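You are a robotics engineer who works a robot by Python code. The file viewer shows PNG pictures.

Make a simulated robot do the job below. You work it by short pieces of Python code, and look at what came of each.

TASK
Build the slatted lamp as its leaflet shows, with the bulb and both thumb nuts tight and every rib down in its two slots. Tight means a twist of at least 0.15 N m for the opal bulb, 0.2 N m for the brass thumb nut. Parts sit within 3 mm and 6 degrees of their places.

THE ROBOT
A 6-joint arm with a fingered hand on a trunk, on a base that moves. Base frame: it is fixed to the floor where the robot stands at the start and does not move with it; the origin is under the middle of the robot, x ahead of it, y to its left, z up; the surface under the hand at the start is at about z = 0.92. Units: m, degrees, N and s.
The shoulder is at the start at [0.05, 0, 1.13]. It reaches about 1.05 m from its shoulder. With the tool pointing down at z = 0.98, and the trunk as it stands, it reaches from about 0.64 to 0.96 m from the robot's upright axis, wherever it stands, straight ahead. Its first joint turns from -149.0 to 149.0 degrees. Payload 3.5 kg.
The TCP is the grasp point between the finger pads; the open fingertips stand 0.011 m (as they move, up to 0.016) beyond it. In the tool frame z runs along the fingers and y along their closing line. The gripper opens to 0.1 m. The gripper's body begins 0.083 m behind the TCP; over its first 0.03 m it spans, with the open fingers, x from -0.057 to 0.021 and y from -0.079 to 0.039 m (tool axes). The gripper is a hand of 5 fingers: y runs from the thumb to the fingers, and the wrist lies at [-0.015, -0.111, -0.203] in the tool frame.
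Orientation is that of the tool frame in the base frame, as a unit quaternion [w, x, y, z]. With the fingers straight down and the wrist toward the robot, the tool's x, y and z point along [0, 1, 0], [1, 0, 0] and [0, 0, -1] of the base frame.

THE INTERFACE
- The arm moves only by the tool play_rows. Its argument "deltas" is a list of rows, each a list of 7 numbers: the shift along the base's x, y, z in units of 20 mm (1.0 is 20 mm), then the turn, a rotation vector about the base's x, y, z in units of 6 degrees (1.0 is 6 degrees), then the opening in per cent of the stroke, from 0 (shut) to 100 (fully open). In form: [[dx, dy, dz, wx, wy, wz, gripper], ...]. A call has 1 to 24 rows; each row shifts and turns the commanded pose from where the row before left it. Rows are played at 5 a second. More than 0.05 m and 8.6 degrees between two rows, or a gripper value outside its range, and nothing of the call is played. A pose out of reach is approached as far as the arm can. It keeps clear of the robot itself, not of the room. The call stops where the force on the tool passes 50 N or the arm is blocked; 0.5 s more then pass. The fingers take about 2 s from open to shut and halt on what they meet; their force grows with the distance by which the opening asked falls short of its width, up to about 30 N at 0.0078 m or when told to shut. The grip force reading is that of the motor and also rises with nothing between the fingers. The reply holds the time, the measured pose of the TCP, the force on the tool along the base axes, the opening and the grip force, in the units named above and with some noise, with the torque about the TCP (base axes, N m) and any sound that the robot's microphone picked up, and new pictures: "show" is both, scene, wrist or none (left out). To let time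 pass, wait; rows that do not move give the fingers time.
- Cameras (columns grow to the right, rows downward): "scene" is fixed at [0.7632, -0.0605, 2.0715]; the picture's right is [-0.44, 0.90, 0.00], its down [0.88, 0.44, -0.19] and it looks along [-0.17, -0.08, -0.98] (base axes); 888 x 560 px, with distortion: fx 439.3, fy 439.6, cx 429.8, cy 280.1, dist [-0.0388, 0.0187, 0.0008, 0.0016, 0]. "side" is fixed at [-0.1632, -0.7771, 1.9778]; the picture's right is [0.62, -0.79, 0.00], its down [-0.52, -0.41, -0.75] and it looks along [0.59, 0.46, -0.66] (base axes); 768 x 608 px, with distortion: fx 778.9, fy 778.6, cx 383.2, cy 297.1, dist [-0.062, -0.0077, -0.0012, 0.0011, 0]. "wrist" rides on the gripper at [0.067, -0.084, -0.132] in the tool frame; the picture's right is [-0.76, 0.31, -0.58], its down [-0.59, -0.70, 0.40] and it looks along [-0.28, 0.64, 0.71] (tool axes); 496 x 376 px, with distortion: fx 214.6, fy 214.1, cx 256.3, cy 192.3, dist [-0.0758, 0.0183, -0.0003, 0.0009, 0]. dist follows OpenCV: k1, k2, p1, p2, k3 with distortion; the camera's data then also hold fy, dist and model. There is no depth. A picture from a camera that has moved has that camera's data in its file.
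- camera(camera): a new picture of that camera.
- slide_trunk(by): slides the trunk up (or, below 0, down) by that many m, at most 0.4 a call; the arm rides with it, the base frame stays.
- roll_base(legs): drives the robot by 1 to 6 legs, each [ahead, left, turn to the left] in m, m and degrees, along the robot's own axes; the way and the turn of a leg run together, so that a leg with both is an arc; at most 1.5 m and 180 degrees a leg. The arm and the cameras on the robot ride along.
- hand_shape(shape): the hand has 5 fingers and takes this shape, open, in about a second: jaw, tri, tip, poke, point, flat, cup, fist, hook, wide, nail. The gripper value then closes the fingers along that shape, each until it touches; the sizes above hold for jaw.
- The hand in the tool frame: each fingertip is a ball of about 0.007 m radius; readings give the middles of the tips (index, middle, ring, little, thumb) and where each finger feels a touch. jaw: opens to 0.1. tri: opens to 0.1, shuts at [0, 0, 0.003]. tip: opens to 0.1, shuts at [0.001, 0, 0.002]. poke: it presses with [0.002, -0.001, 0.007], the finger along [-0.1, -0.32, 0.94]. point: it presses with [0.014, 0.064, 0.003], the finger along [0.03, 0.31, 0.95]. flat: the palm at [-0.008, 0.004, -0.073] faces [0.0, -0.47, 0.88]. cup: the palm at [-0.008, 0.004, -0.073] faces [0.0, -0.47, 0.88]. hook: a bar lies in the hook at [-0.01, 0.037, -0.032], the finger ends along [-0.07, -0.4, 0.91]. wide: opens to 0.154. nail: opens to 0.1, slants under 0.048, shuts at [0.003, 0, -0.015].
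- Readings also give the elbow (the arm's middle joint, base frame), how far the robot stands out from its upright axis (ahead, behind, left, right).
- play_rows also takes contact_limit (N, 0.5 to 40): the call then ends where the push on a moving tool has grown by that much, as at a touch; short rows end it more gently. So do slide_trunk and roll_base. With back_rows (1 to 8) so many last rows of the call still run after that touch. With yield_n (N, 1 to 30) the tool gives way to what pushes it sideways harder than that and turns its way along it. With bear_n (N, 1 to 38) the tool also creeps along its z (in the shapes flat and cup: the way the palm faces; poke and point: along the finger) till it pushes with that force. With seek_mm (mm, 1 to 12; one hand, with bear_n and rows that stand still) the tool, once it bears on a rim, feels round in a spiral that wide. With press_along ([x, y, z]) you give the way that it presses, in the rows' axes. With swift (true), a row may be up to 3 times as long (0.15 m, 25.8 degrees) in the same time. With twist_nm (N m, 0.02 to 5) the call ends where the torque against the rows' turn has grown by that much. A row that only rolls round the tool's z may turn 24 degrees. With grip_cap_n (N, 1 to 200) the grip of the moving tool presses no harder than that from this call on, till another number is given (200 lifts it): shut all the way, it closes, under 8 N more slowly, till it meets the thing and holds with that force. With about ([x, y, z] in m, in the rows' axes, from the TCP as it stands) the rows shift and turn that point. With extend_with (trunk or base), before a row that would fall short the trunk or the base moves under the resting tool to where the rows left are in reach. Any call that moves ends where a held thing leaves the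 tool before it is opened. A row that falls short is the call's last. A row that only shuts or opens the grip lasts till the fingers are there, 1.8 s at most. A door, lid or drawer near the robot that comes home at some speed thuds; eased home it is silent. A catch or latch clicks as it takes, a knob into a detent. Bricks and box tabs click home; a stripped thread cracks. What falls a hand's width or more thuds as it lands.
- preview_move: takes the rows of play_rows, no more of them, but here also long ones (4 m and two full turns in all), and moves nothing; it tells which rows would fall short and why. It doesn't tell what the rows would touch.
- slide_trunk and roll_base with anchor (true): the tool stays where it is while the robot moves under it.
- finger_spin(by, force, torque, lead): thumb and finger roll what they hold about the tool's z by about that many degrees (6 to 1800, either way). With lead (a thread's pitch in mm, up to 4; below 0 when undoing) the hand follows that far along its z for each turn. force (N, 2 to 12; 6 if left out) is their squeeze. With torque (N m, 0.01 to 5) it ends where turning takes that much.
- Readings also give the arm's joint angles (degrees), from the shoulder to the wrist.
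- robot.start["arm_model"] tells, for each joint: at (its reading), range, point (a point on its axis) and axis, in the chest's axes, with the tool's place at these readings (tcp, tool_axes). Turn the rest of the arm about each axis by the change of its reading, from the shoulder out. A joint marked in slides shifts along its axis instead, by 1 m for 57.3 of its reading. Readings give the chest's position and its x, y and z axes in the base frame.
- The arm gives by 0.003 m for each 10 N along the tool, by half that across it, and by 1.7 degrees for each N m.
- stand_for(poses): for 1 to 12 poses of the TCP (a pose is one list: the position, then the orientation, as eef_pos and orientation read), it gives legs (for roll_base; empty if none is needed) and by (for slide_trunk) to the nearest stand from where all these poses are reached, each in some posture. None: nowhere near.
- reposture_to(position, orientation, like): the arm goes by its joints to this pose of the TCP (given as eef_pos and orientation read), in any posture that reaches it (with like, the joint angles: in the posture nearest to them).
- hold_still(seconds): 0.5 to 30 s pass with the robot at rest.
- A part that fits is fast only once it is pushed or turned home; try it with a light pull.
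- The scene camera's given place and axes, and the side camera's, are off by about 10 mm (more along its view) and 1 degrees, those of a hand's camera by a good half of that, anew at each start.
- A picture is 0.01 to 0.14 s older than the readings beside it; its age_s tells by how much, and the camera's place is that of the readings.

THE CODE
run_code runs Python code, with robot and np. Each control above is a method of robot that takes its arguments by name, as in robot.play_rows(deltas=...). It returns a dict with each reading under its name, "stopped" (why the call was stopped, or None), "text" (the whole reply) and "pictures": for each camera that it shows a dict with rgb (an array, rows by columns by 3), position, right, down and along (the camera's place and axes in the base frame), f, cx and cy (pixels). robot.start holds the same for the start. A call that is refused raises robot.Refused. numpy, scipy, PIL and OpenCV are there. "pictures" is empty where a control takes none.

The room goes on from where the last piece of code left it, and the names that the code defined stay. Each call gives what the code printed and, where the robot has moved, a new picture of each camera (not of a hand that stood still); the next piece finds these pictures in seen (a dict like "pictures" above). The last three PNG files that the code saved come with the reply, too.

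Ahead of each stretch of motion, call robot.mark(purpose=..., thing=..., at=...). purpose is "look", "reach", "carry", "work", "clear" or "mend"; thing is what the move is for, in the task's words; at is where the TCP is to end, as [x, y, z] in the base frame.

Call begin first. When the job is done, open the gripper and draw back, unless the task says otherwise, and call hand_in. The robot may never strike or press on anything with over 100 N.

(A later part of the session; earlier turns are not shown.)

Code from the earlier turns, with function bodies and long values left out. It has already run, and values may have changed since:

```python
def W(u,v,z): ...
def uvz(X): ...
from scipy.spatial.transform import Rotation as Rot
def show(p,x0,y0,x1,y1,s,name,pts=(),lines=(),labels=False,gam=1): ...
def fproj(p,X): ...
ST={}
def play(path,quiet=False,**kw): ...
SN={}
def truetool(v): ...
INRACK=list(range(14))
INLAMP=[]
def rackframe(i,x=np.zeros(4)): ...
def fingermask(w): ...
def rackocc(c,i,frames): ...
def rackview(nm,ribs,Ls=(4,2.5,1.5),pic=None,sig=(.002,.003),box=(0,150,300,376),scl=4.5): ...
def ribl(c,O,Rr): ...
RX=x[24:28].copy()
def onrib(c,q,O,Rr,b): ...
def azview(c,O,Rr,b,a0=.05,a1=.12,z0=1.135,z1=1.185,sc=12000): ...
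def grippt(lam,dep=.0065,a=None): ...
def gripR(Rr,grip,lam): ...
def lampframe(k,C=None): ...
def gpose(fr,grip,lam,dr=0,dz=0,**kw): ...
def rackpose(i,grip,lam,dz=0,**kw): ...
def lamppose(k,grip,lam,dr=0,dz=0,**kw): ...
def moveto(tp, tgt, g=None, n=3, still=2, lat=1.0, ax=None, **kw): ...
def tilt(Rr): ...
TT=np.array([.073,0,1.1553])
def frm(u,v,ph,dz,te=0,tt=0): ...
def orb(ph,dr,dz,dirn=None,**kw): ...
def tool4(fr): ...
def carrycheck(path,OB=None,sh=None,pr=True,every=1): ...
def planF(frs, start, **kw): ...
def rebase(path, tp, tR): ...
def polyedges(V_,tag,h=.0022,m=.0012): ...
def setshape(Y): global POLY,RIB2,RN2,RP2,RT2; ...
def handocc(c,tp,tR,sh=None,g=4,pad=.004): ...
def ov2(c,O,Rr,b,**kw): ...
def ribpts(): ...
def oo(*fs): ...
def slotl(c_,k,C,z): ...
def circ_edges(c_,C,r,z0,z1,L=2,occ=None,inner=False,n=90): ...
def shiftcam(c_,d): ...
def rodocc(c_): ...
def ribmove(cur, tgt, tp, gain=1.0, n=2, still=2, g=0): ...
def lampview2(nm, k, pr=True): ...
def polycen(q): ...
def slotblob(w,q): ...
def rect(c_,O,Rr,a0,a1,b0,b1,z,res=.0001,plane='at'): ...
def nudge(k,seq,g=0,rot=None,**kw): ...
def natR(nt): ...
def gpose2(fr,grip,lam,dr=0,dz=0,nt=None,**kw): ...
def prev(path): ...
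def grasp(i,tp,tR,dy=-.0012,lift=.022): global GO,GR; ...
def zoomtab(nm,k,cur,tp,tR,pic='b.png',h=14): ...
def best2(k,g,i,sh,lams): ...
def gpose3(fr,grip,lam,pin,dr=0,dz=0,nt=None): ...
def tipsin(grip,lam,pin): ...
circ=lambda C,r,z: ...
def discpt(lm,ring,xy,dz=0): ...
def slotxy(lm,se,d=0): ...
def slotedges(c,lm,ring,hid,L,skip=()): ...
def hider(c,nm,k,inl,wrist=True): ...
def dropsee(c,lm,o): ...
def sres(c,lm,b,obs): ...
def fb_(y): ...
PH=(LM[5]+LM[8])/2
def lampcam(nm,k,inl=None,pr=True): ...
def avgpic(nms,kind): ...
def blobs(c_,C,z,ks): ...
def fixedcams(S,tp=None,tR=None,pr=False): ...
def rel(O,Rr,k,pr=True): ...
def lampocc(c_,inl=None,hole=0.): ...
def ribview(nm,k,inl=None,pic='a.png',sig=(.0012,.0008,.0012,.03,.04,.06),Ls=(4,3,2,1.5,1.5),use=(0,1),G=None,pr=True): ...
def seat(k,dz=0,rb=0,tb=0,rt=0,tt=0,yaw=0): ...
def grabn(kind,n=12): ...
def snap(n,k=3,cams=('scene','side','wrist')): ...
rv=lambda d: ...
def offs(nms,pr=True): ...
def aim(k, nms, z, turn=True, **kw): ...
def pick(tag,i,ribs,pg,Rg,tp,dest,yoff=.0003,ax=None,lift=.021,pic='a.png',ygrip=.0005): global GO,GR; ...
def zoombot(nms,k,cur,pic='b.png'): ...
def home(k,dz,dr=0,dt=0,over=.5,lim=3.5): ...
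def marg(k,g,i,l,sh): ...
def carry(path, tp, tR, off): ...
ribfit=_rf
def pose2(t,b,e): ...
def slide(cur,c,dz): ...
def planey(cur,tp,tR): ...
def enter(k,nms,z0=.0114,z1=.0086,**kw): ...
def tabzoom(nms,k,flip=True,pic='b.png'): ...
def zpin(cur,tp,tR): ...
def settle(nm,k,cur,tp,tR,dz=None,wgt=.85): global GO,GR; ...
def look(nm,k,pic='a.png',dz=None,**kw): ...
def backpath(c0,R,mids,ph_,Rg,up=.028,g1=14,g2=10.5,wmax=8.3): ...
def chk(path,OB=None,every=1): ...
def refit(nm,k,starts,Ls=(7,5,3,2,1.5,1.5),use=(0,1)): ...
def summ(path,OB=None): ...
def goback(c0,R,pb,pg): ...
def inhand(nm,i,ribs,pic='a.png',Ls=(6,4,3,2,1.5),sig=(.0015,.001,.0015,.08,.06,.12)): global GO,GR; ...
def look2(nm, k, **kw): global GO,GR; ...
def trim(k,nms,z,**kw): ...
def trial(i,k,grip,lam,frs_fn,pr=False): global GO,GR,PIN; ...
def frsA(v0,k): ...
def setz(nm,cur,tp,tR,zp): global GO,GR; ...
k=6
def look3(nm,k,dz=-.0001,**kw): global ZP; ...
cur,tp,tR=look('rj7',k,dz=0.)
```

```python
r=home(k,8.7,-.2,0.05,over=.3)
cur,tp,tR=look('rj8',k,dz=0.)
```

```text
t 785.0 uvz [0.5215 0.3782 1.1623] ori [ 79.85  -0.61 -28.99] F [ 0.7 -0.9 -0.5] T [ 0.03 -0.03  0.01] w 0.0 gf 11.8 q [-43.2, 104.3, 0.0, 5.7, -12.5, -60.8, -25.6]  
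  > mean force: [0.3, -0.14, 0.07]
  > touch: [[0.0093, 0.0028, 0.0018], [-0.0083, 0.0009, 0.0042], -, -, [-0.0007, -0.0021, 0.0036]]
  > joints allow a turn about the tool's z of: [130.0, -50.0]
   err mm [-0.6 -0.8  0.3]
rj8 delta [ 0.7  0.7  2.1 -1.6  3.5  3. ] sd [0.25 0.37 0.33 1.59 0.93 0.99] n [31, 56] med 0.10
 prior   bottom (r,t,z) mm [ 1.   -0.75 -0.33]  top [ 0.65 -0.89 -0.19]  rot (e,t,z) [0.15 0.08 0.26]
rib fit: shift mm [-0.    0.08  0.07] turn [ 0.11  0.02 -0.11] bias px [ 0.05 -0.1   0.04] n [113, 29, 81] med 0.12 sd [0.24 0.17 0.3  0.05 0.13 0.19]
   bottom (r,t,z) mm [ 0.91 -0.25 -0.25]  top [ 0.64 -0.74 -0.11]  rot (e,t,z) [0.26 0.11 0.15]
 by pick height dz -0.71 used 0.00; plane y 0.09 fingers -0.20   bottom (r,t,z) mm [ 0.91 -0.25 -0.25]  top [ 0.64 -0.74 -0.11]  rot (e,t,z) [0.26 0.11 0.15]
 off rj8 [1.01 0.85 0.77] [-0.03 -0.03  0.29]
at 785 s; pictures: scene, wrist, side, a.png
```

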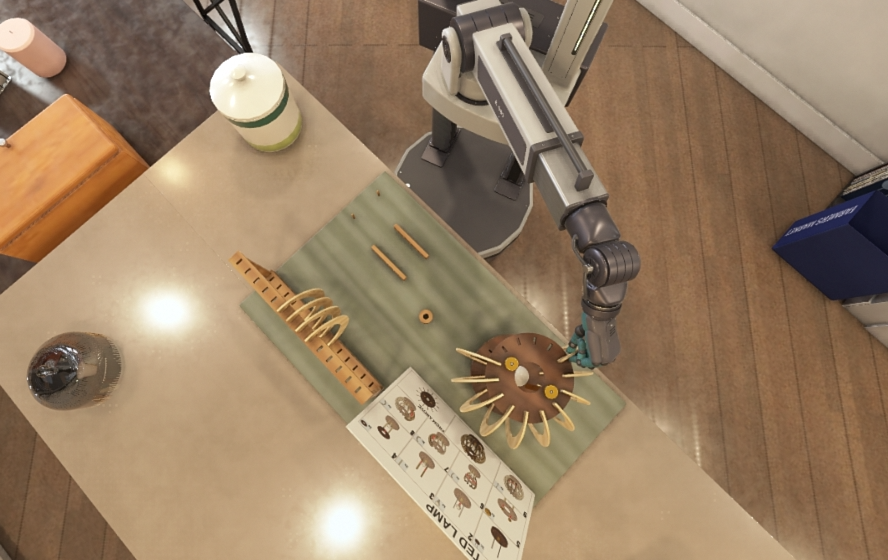

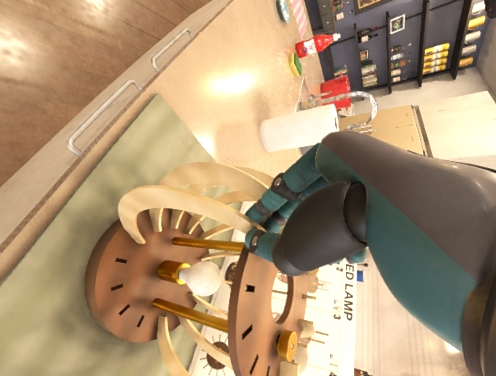

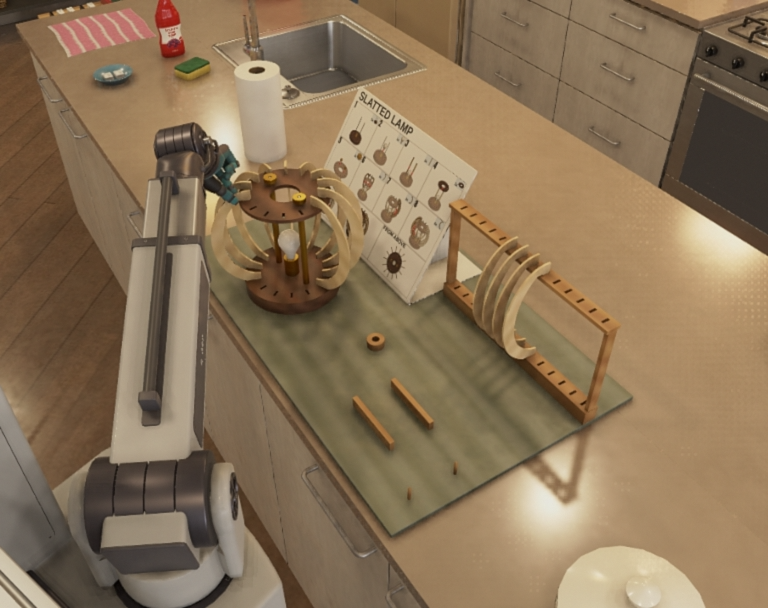

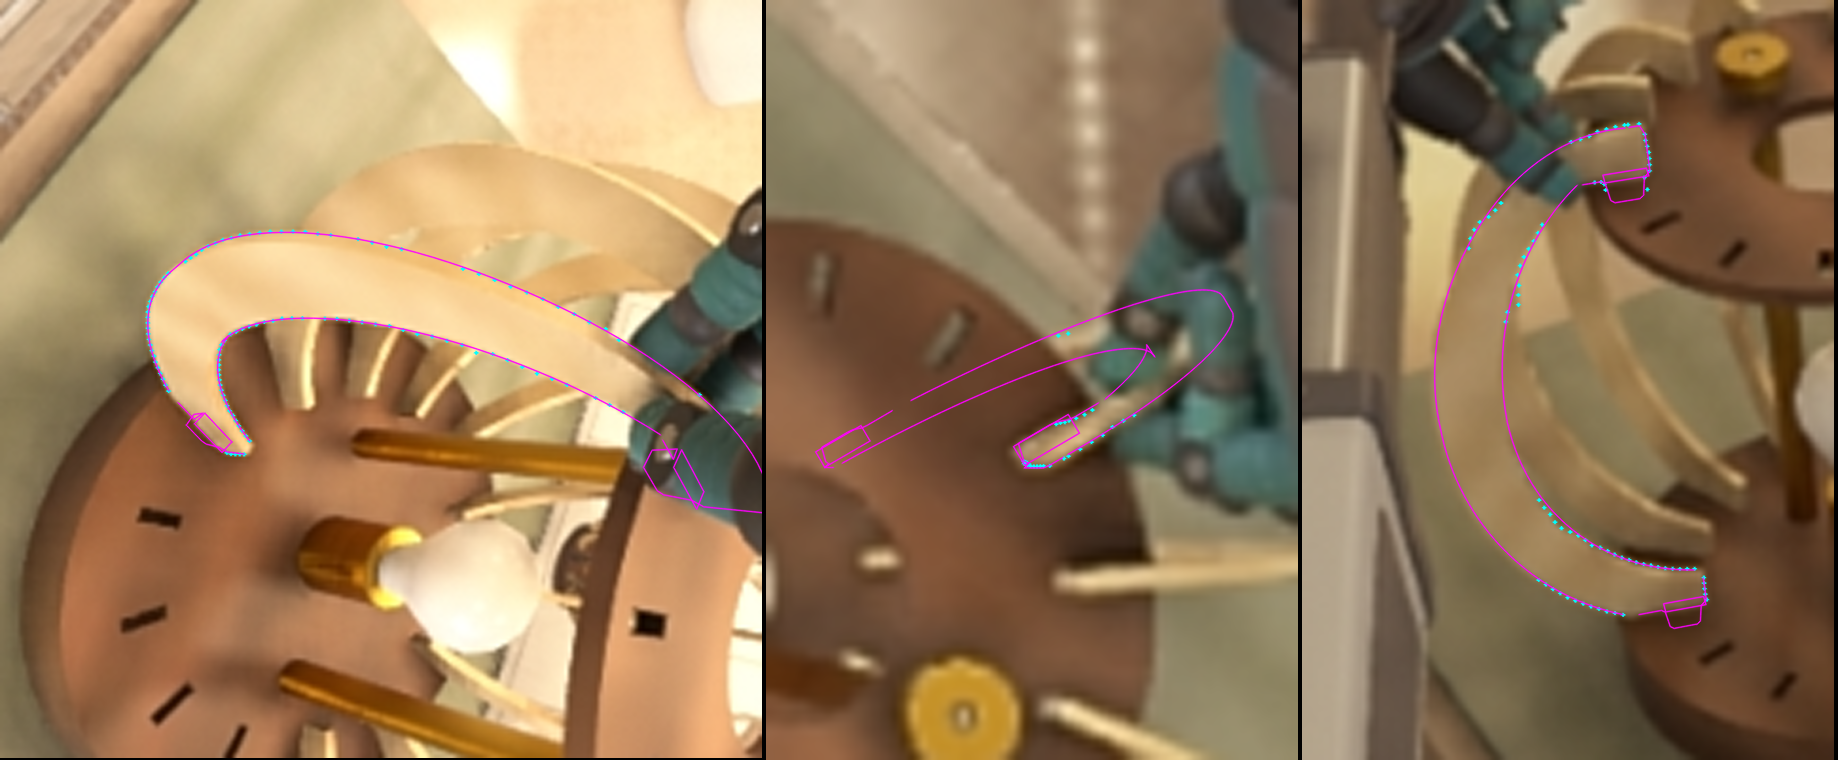

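```python
INLAMP.append(6); c0,R=ST['cp'].copy(),ST['cR'].copy()
lam=28; PIN_next=grippt(lam); pg,Rg=gpose2(rackframe(8,RX),'A',lam); ph_=pg-Rg[:,2]*.028
pb=backpath(c0,R,[((.555,.32,1.21),(82,-1,-29),13),((.69,.16,1.212),(88,-1,-29),11),((.80,.024,1.203),(94,-2,-28),10.5)],ph_,Rg)
mm,cl=summ(pb)
if mm.min()>8 and cl[0]>.01:
    robot.mark(purpose='clear',thing='rib',at=[float(a) for a in pb[0][0]])
    r=play([(c0,R,14),(c0+(pb[0][0]-c0)*.4,R,14),pb[0]])
    if not r['stopped']:
        robot.mark(purpose='reach',thing='rib',at=[float(a) for a in pg]); r=play(pb[1:]+[pb[-1]]*2); PIN=PIN_next
        snap('rk1'); rackview('rk1',[5,6,7,8],Ls=(6,4,2.5,1.5)); tp,tR=truetool('rk1'); print((Rg.T@(pg-tp)*1e3).round(1),np.degrees(Rot.from_matrix(Rg.T@tR).as_rotvec()).round(1))
```

```text
13 [11.  61.8] (0.015332009297535521, 'thumb', 'lampribs')
t 786.9 uvz [0.5117 0.3799 1.189 ] ori [ 79.98  -0.67 -28.89] F [ 1.  -0.2  0.3] T [-0.02  0.06 -0.04] w 0.0146 gf 0.0 q [-44.0, 106.8, 0.0, 6.0, -12.8, -63.5, -25.4]  
  > joints allow a turn about the tool's z of: [130.0, -50.0]
   err mm [-2.5 -0.8  1.1]
t 790.4 uvz [ 0.8317 -0.0155  1.1887] ori [ 96.97  -1.61 -28.11] F [-0.1 -0.3 -0.8] T [0.   0.   0.01] w 0.0108 gf 0.0 q [11.4, 105.8, 0.0, 8.8, 35.7, -79.7, -96.6]  
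  > mean force: [-0.16, -0.35, 0.09]
  > joints allow a turn about the tool's z of: [240.0, -90.0]
   err mm [-0.5 -1.1  0.8]
rk1 delta [ 0.4  1.1 -2.1 -4.7 -4.1  5.5] n 503 med |res| 0.21
[ 0.2  1.8 31.1] [-0.2 -0.2  0. ]
at 790 s; pictures: scene, wrist, side
```

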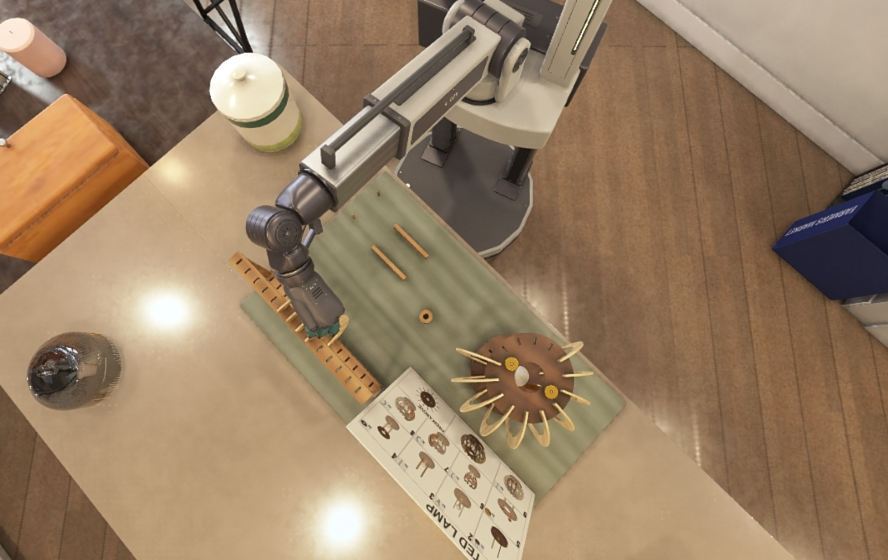

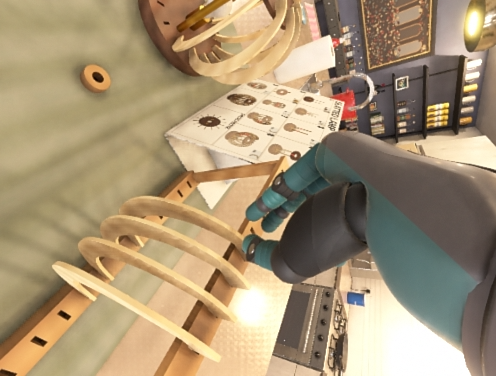

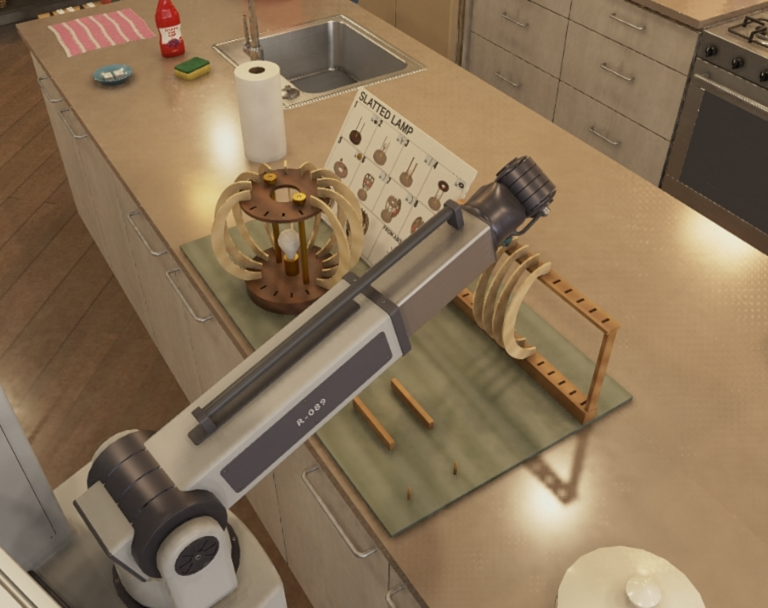

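```python
c,D=rackview('rk1',[6,7,8],Ls=(6,4,2.5,1.5)); tp,tR=truetool('rk1'); print((Rg.T@(pg-tp)*1e3).round(1),np.degrees(Rot.from_matrix(Rg.T@tR).as_rotvec()).round(1))
w=SN['rk1']['wrist']; fr={j:rackframe(j,RX) for j in INRACK}
for j in INRACK:
    O,Rr,DD=ribfit(c,*fr[j],[.073,1.06],Ls=(4,3,2,1.5),sig=(.0005,.0005,.0003,.005,.005,.05),mask=fingermask(w),occ=rackocc(c,j,fr))
show(w,30,150,300,376,4,'a.png',lines=[l for j in INRACK for l in ribl(c,*fr[j])])
```

```text
rk1 delta [ 1.3  1.  -0.4 -0.1  0.3 -0.2] n 361 med |res| 0.12
[ 1.1  1.2 29.6] [0.1 0.1 0.3]
rib fit: shift mm [-0.01 -0.    0.  ] turn [ 0.15 -0.   -0.68] bias px [0.03] n [145] med 0.07 sd [0.12 0.05 0.15 0.02 0.14 0.05]
rib fit: shift mm [0.02 0.03 0.01] turn [-0.01 -0.01 -0.02] bias px [-0.06] n [149] med 0.10 sd [0.1  0.07 0.14 0.03 0.13 0.08]
rib fit: shift mm [-0.05 -0.02 -0.  ] turn [-0.03  0.06 -0.04] bias px [-0.04] n [118] med 0.11 sd [0.12 0.16 0.14 0.07 0.14 0.15]
rib fit: shift mm [ 0.05  0.12 -0.03] turn [ 0.01  0.07 -0.14] bias px [-0.05] n [95] med 0.10 sd [0.16 0.13 0.15 0.06 0.17 0.22]
at 790 s; pictures: a.png
```

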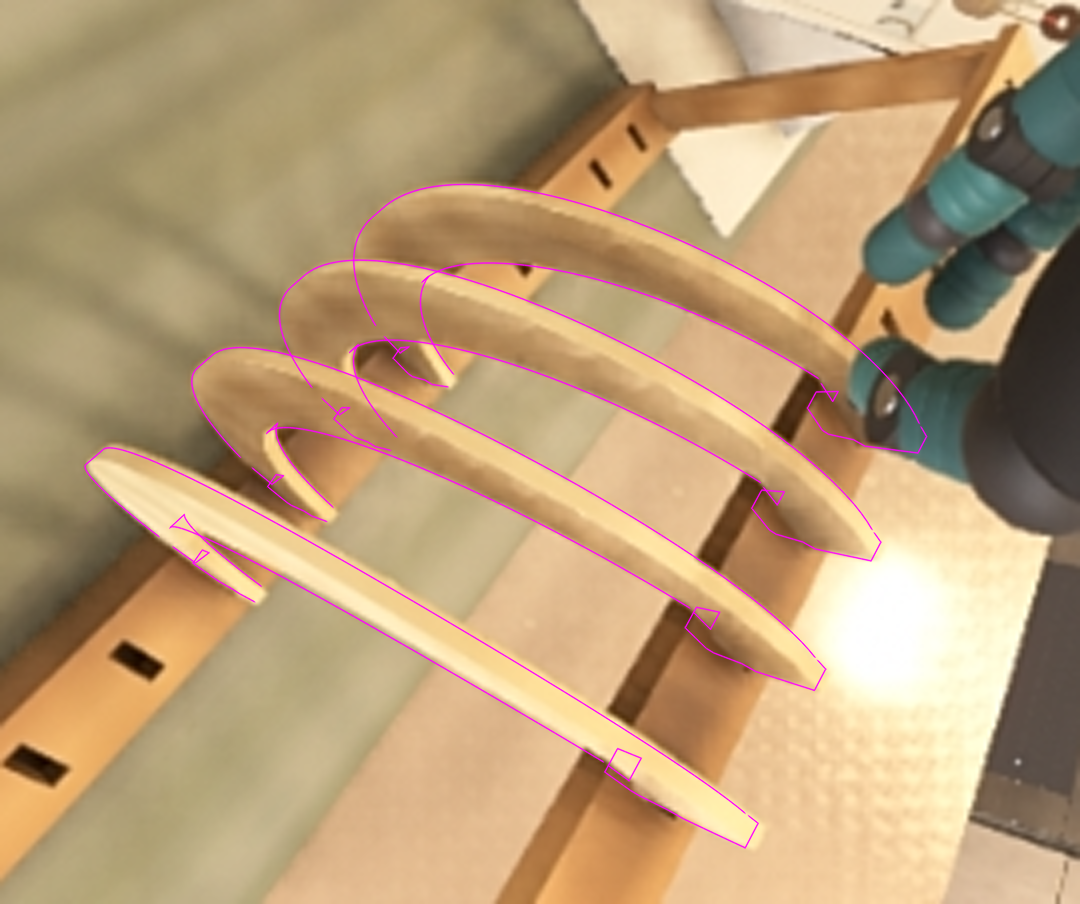

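```python
k=7
O_,R_=seat(k); dest=O_+R_@[PIN[0],0,PIN[1]]
res=pick('rk',8,[6,7,8],pg,Rg,tp,dest)
if res: cur,tp,tR=res; ZP=zpin(cur,tp,tR); print(ZP,PIN)
```

```text
t 791.8 uvz [ 0.8443 -0.0132  1.1607] ori [ 96.97  -1.61 -28.11] F [-0.2 -0.5 -0.3] T [-0.03  0.04  0.01] w 0.0108 gf 0.0 q [11.3, 103.0, 0.0, 9.1, 36.0, -77.4, -98.1]  
  > mean force: [0.0, -0.16, -0.13]
  > joints allow a turn about the tool's z of: [240.0, -90.0]
   err mm [-0.7 -1.2 -0.5]
rk2 delta [ 0.1 -0.5 -0.2  0.1  1.2 -2.9] n 333 med |res| 0.13
left to go (tool xyz) mm [-0.5 -1.3 -1.4]
t 793.6 uvz [ 0.844  -0.0145  1.1628] ori [ 96.97  -1.61 -28.11] F [-0.2 -0.5  0. ] T [ 0.    0.02 -0.01] w 0.0002 gf 11.7 q [11.4, 103.2, 0.0, 9.1, 36.0, -77.6, -98.1]  
  > mean force: [0.44, 0.33, -0.02]
  > touch: [[0.0091, 0.0021, 0.0024], [-0.009, 0.0011, 0.004], -, -, [-0.0007, -0.0035, 0.003]]
  > joints allow a turn about the tool's z of: [240.0, -90.0]
   err mm [-1.  -0.7  0.1]
t 794.7 uvz [ 0.8447 -0.0145  1.1845] ori [ 96.97  -1.61 -28.11] F [-0.2 -0.4 -0.5] T [ 0.03 -0.02 -0.02] w 0.0001 gf 12.1 q [11.4, 105.0, 0.0, 9.4, 35.8, -79.1, -97.0]  
  > mean force: [-0.22, -0.15, 0.07]
  > touch: [[0.0093, 0.002, 0.002], [-0.0085, 0.0008, 0.0042], -, -, [-0.0011, -0.0027, 0.0029]]
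  > joints allow a turn about the tool's z of: [250.0, -90.0]
   err mm [-0.3 -0.7  0.8]
[[0.0087, 0.0073, 0.002], [-0.0089, 0.0065, 0.0042], [-0.0229, -0.0188, -0.0543], [-0.0325, -0.0163, -0.0619], [0.0, -0.0082, 0.0022]]
rk3 delta [-0.1  0.5 -1.   0.2  0.3 -1.7] n 268 med |res| 0.14
  67.7 (0, 0, 0) [1.  1.2 2.5] [ 0.3  0.2 -1.9]
  67.4 (0, 0, -7) [1.  1.2 2.5] [ 0.3  0.2 -1.9]
  67.0 (0, 0, 7) [1.  1.2 2.6] [ 0.4  0.3 -1.7]
  53.8 (4, 0, 7) [1.6 3.9 0.4] [ 4.7  1.  -6.4]
  42.7 (-4, 0, 7) [-2.7  2.1  6.5] [-0.5  0.2 -0.2]
normal [ 0.068 -0.997 -0.027] pin in tool [1.2 0.4 4.5] top tab [ 0.8694 -0.0126  1.1757] bottom [ 0.8734 -0.0158  0.9819]
1.1623787676366548 [0.096  1.1605]
at 795 s; pictures: scene, wrist, side, a.png
```

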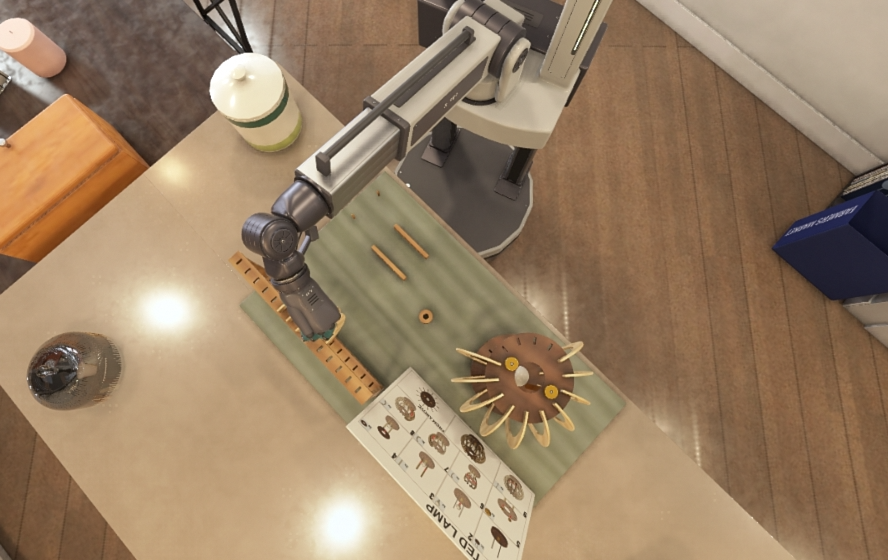

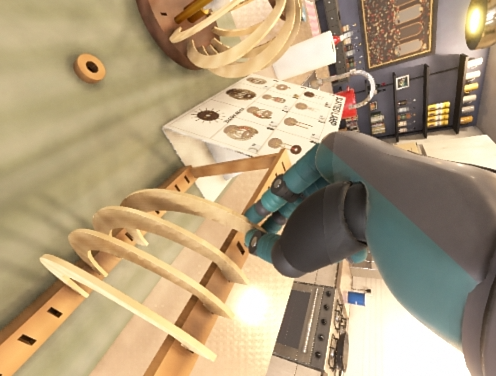

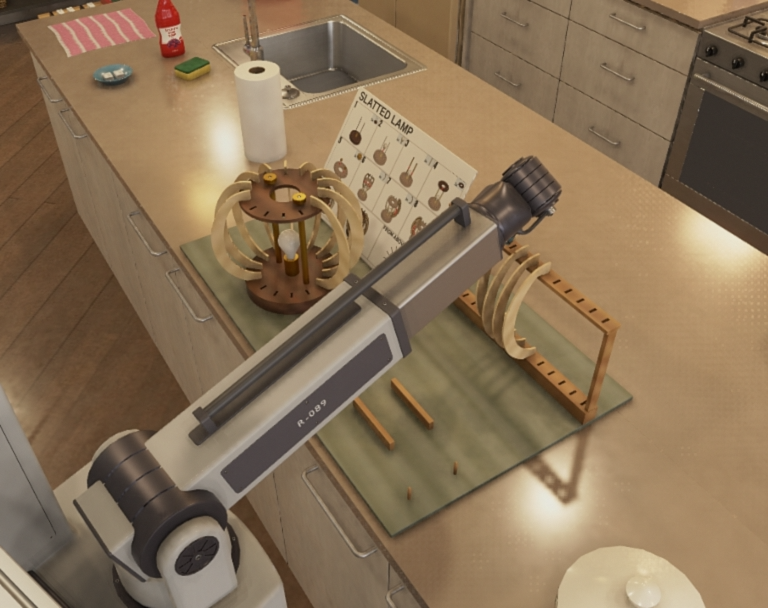

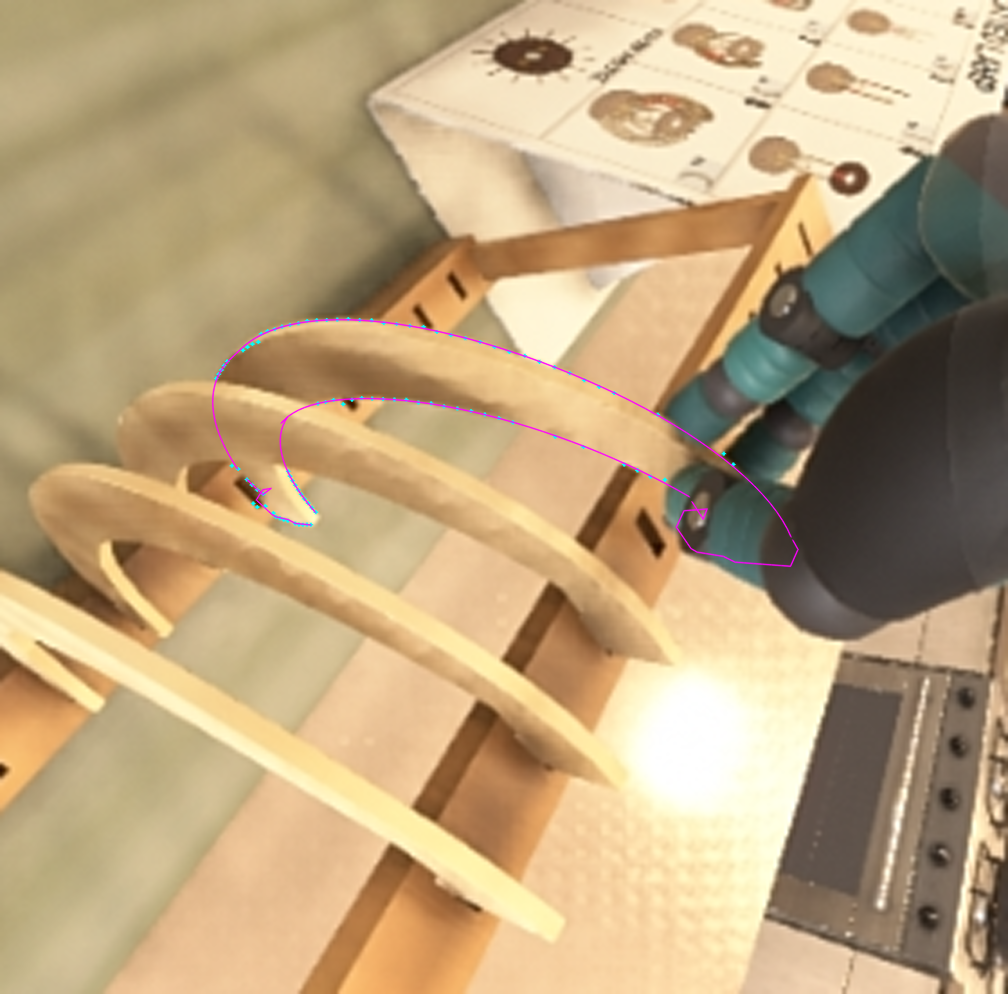

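```python
pin=np.array([PIN[0],0,PIN[1]]); d=tp+tR@[.0003,-.0004,.0027]-(cur[0]+cur[1]@pin); cur=(cur[0]+d,cur[1]); GO=tR.T@(cur[0]-tp); ZP=PIN[1]
phi=PH+k*360/14; v0=uvz(cur[0]+cur[1]@TT)[1]
frs=frsA(v0,k)
path=planF(frs,cur,wmax=8.2); cc=carrycheck(path,pr=False); print(len(path),cc)
if cc[0].min()>4 and cc[1][0]>.0015:
    r=carry(path,tp,tR,W(1.4,.3,.7)*1e-3)
    if r and not r['stopped']: cur,tp,tR=look3('rk4',k,dz=0.)
```

```text
16 (array([8. , 9.2]), (0.0023745179176411398, 'rib', 'lamp'), (0.01359226597049324, 'thumb', 'lamp'))
t 799.2 uvz [0.52   0.3357 1.1756] ori [103.41  -0.3  -27.11] F [ 1.1 -0.2  0.2] T [-0.01  0.02  0.  ] w 0.0001 gf 11.6 q [-34.4, 106.8, 0.0, 3.8, 14.2, -64.5, -60.2]  
  > mean force: [0.02, -0.09, -0.06]
  > touch: [[0.0075, 0.0017, 0.0018], [-0.0093, 0.0009, 0.0039], -, -, [-0.001, -0.0027, 0.0027]]
  > joints allow a turn about the tool's z of: [170.0, -90.0]
   err mm [ 0.  -0.3  0.1]
[(111, [0.2, -0.0, 0.5]), (112, [0.2, -0.0, 0.5]), (111, [0.2, -0.0, 0.5]), (111, [0.2, 0.0, 0.5]), (111, [0.2, -0.0, 0.5])]
rk4 delta [ 1.   0.3  1.3 -0.3  6.3  1.8] sd [0.31 0.48 0.41 2.12 1.2  1.35] n [30, 42] med 0.10
 prior   bottom (r,t,z) mm [-0.85  0.42 12.61]  top [-0.34  0.4  12.74]  rot (e,t,z) [ 0.19  0.27 -0.13]
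rib fit: shift mm [-0.05 -0.11 -0.73] turn [ 0.25 -0.07  0.46] bias px [ 0.01 -0.05 -0.03] n [130, 43, 19] med 0.08 sd [0.3  0.21 0.55 0.04 0.18 0.16]
   bottom (r,t,z) mm [-0.67  1.04 11.85]  top [-0.38  0.16 11.98]  rot (e,t,z) [0.44 0.2  0.33]
 by pick height dz 0.67 used 0.57; plane y -0.88 fingers -0.10   bottom (r,t,z) mm [-0.43  1.2  12.42]  top [ 0.4   0.7  12.55]  rot (e,t,z) [0.33 0.37 0.33]
 off rk4 [1.73 0.04 0.04] [ 0.02 -0.15 -0.13]
   bottom (r,t,z) mm [-0.72  1.03 11.89]  top [-0.29  0.19 12.03]  rot (e,t,z) [0.43 0.25 0.36]
 by pick height dz 0.64 used 0.00; plane y -0.35 fingers -0.10   bottom (r,t,z) mm [-0.72  1.03 11.89]  top [-0.29  0.19 12.03]  rot (e,t,z) [0.43 0.25 0.36]
ZP 1.161086388249596 [ 0.058 -0.998 -0.027]
at 799 s; pictures: scene, wrist, side, a.png
```

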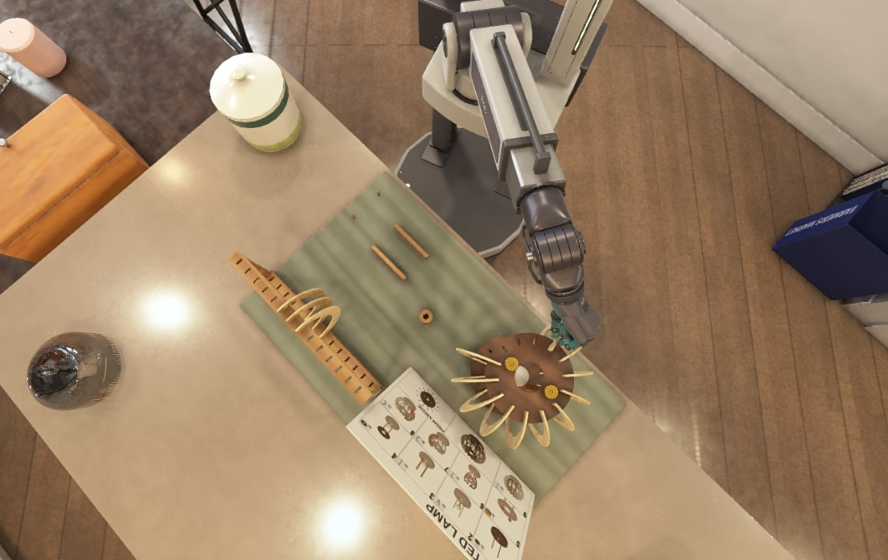

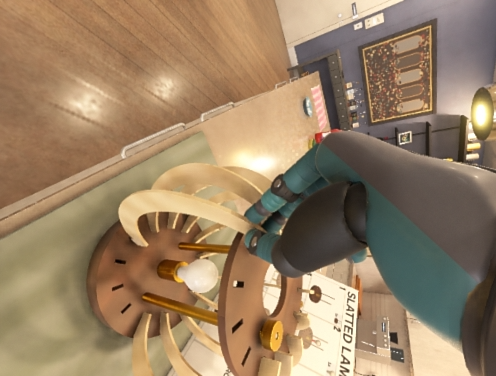

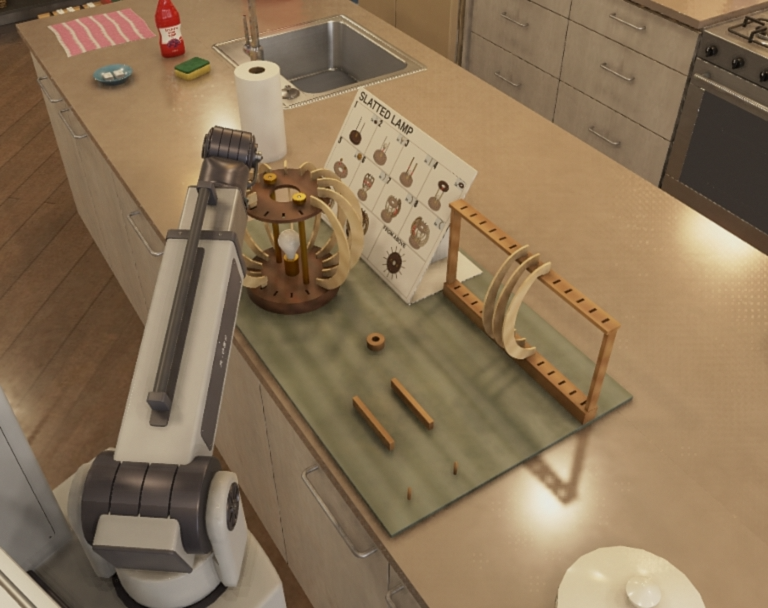

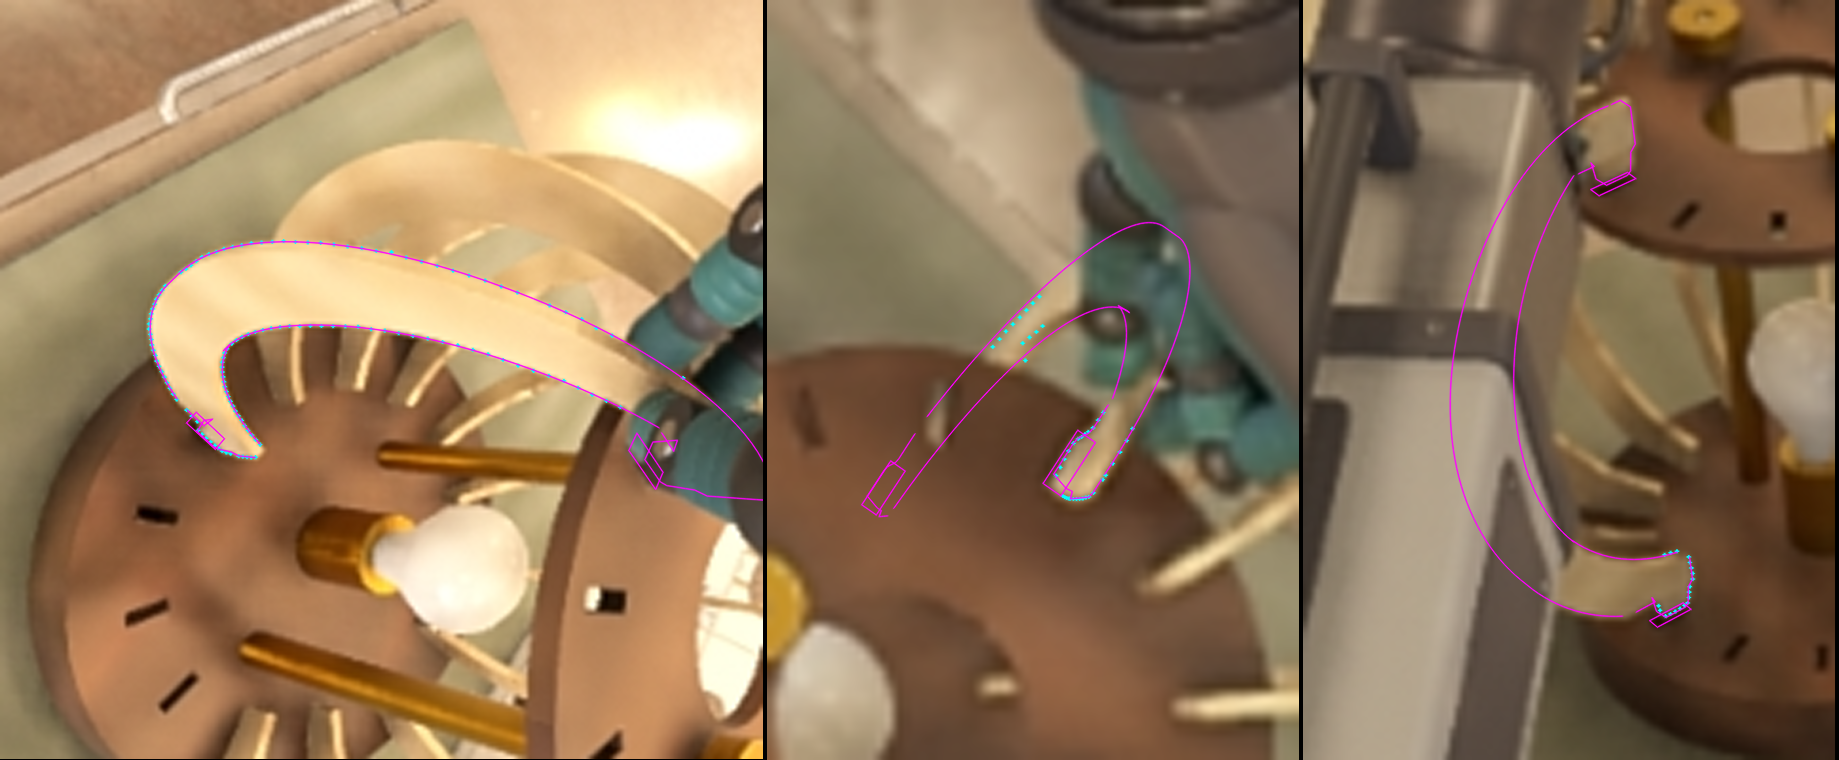

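```python
handocc0=handocc; SIDEOCC=None
def handocc(c,tp,tR,sh=None,g=4,pad=.004):
    if SIDEOCC is not None and c['rgb'].shape[1]==768: return lambda X:SIDEOCC(fproj(c,X))
    return handocc0(c,tp,tR,sh,g,pad)
SIDEOCC=lambda q:q[:,0]<np.where(q[:,1]<230,248.5,245.5)
cur,tp,tR=ribview('rk4',k); cur=settle('rk4',k,cur,tp,tR,dz=0.0001)
```

```text
rk4 delta [ 1.   0.3  1.3 -0.3  6.3  1.8] sd [0.31 0.48 0.41 2.12 1.2  1.35] n [30, 42] med 0.10
 prior   bottom (r,t,z) mm [-0.72  1.03 11.89]  top [-0.29  0.19 12.03]  rot (e,t,z) [0.43 0.25 0.36]
rib fit: shift mm [-0.34 -0.09  0.08] turn [ 0.03 -0.17 -0.05] bias px [ 0.02 -0.08  0.07] n [132, 44, 68] med 0.09 sd [0.25 0.16 0.32 0.04 0.13 0.14]
   bottom (r,t,z) mm [-0.44  1.07 11.9 ]  top [-0.58  0.12 12.04]  rot (e,t,z) [0.46 0.08 0.31]
 by pick height dz -0.09 used 0.10; plane y -0.36 fingers -0.10   bottom (r,t,z) mm [-0.4  1.1 12. ]  top [-0.44  0.22 12.14]  rot (e,t,z) [0.44 0.11 0.31]
at 799 s; pictures: a.png
```

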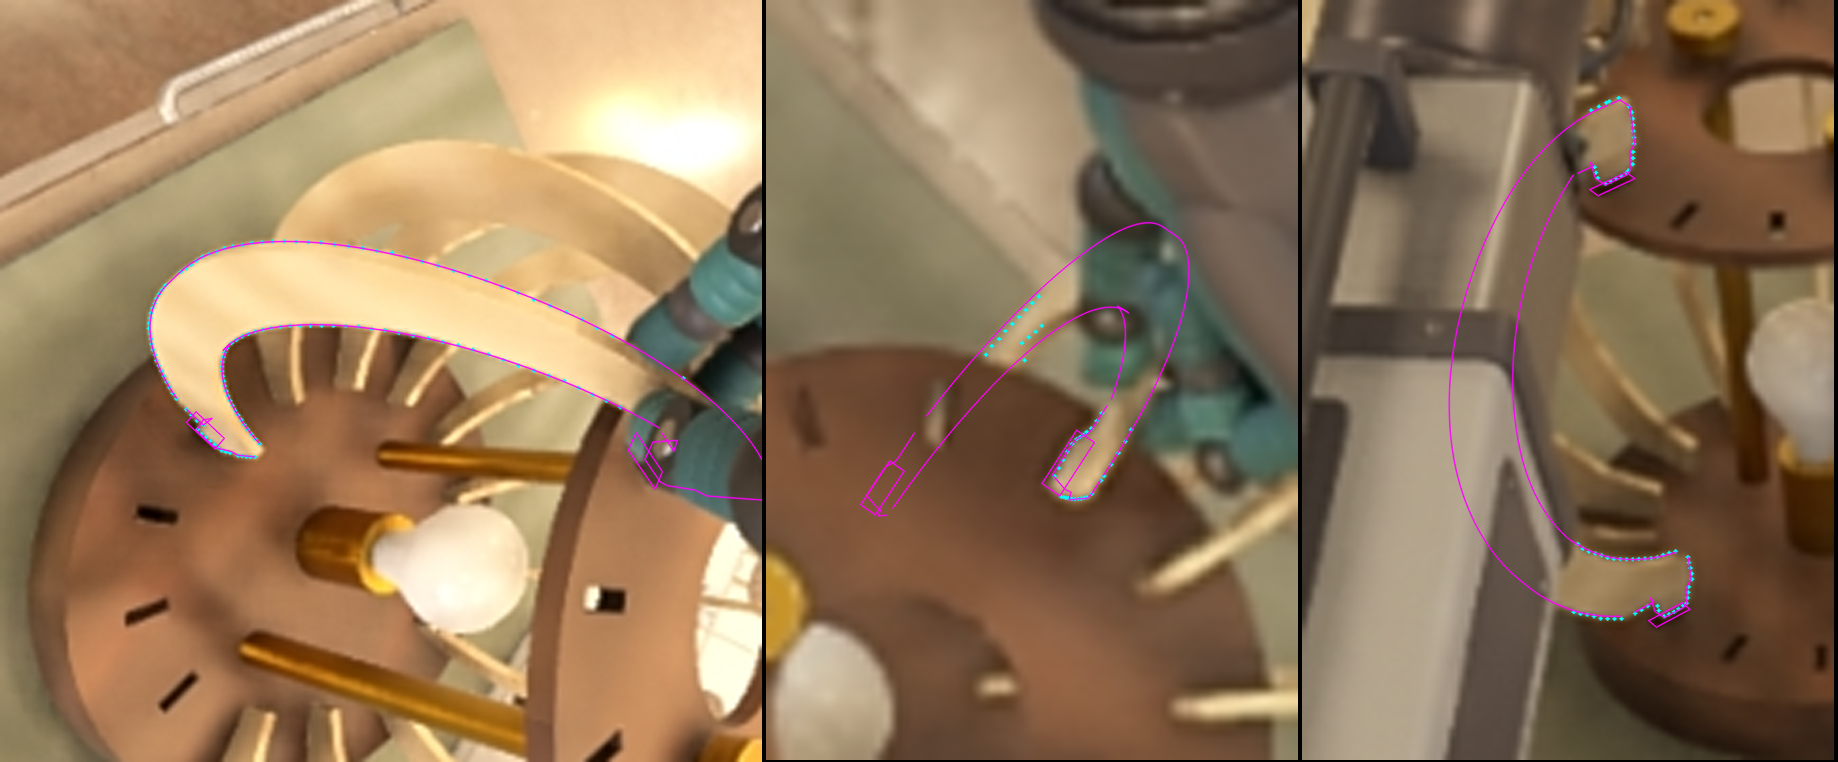

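```python
r=trim(k,['rk4','rk4','rj6'],.0114,tt=-.1)
cur,tp,tR=look('rk5',k,dz=0.0001)
```

```text
off rk4 [1.73 0.04 0.04] [ 0.02 -0.15 -0.13]
 off rk4 [1.73 0.04 0.04] [ 0.02 -0.15 -0.13]
 off rj6 [ 2.03 -0.1   0.32] [-0.06 -0.04  0.29]
move [ 0.51 -0.41 -0.69] [-0.26  0.07 -0.52]
t 799.9 uvz [0.5178 0.3343 1.175 ] ori [102.84  -0.4  -27.26] F [-0.2  0.3 -0.3] T [-0.01 -0.01  0.04] w 0.0001 gf 12.6 q [-34.7, 106.8, 0.0, 3.7, 13.6, -64.2, -59.4]  
  > mean force: [0.03, -0.35, -0.24]
  > touch: [[0.0089, 0.0015, 0.0026], [-0.0093, 0.0007, 0.0044], -, -, [-0.0012, -0.0027, 0.0034]]
  > joints allow a turn about the tool's z of: [170.0, -90.0]
   err mm [-1.7 -2.   0.2]
rk5 delta [ 2.8  0.3  1.8 -3.3  5.9  1. ] sd [0.29 0.41 0.42 2.09 1.16 1.38] n [35, 42] med 0.09
 prior   bottom (r,t,z) mm [ 0.59  0.28 11.35]  top [ 0.65 -0.68 11.48]  rot (e,t,z) [ 0.46  0.14 -0.14]
rib fit: shift mm [-0.06 -0.11 -0.08] turn [ 0.07 -0.    0.09] bias px [ 0.03 -0.05  0.07] n [131, 45, 64] med 0.10 sd [0.23 0.16 0.32 0.04 0.12 0.15]
   bottom (r,t,z) mm [ 0.55  0.4  11.27]  top [ 0.59 -0.81 11.4 ]  rot (e,t,z) [ 0.54  0.13 -0.05]
 by pick height dz -0.10 used 0.10; plane y -0.35 fingers -0.10   bottom (r,t,z) mm [ 0.59  0.42 11.37]  top [ 0.73 -0.71 11.5 ]  rot (e,t,z) [ 0.52  0.16 -0.05]
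 off rk5 [1.05 0.62 0.07] [-0.27 -0.15 -0.06]
at 800 s; pictures: scene, wrist, side, a.png
```

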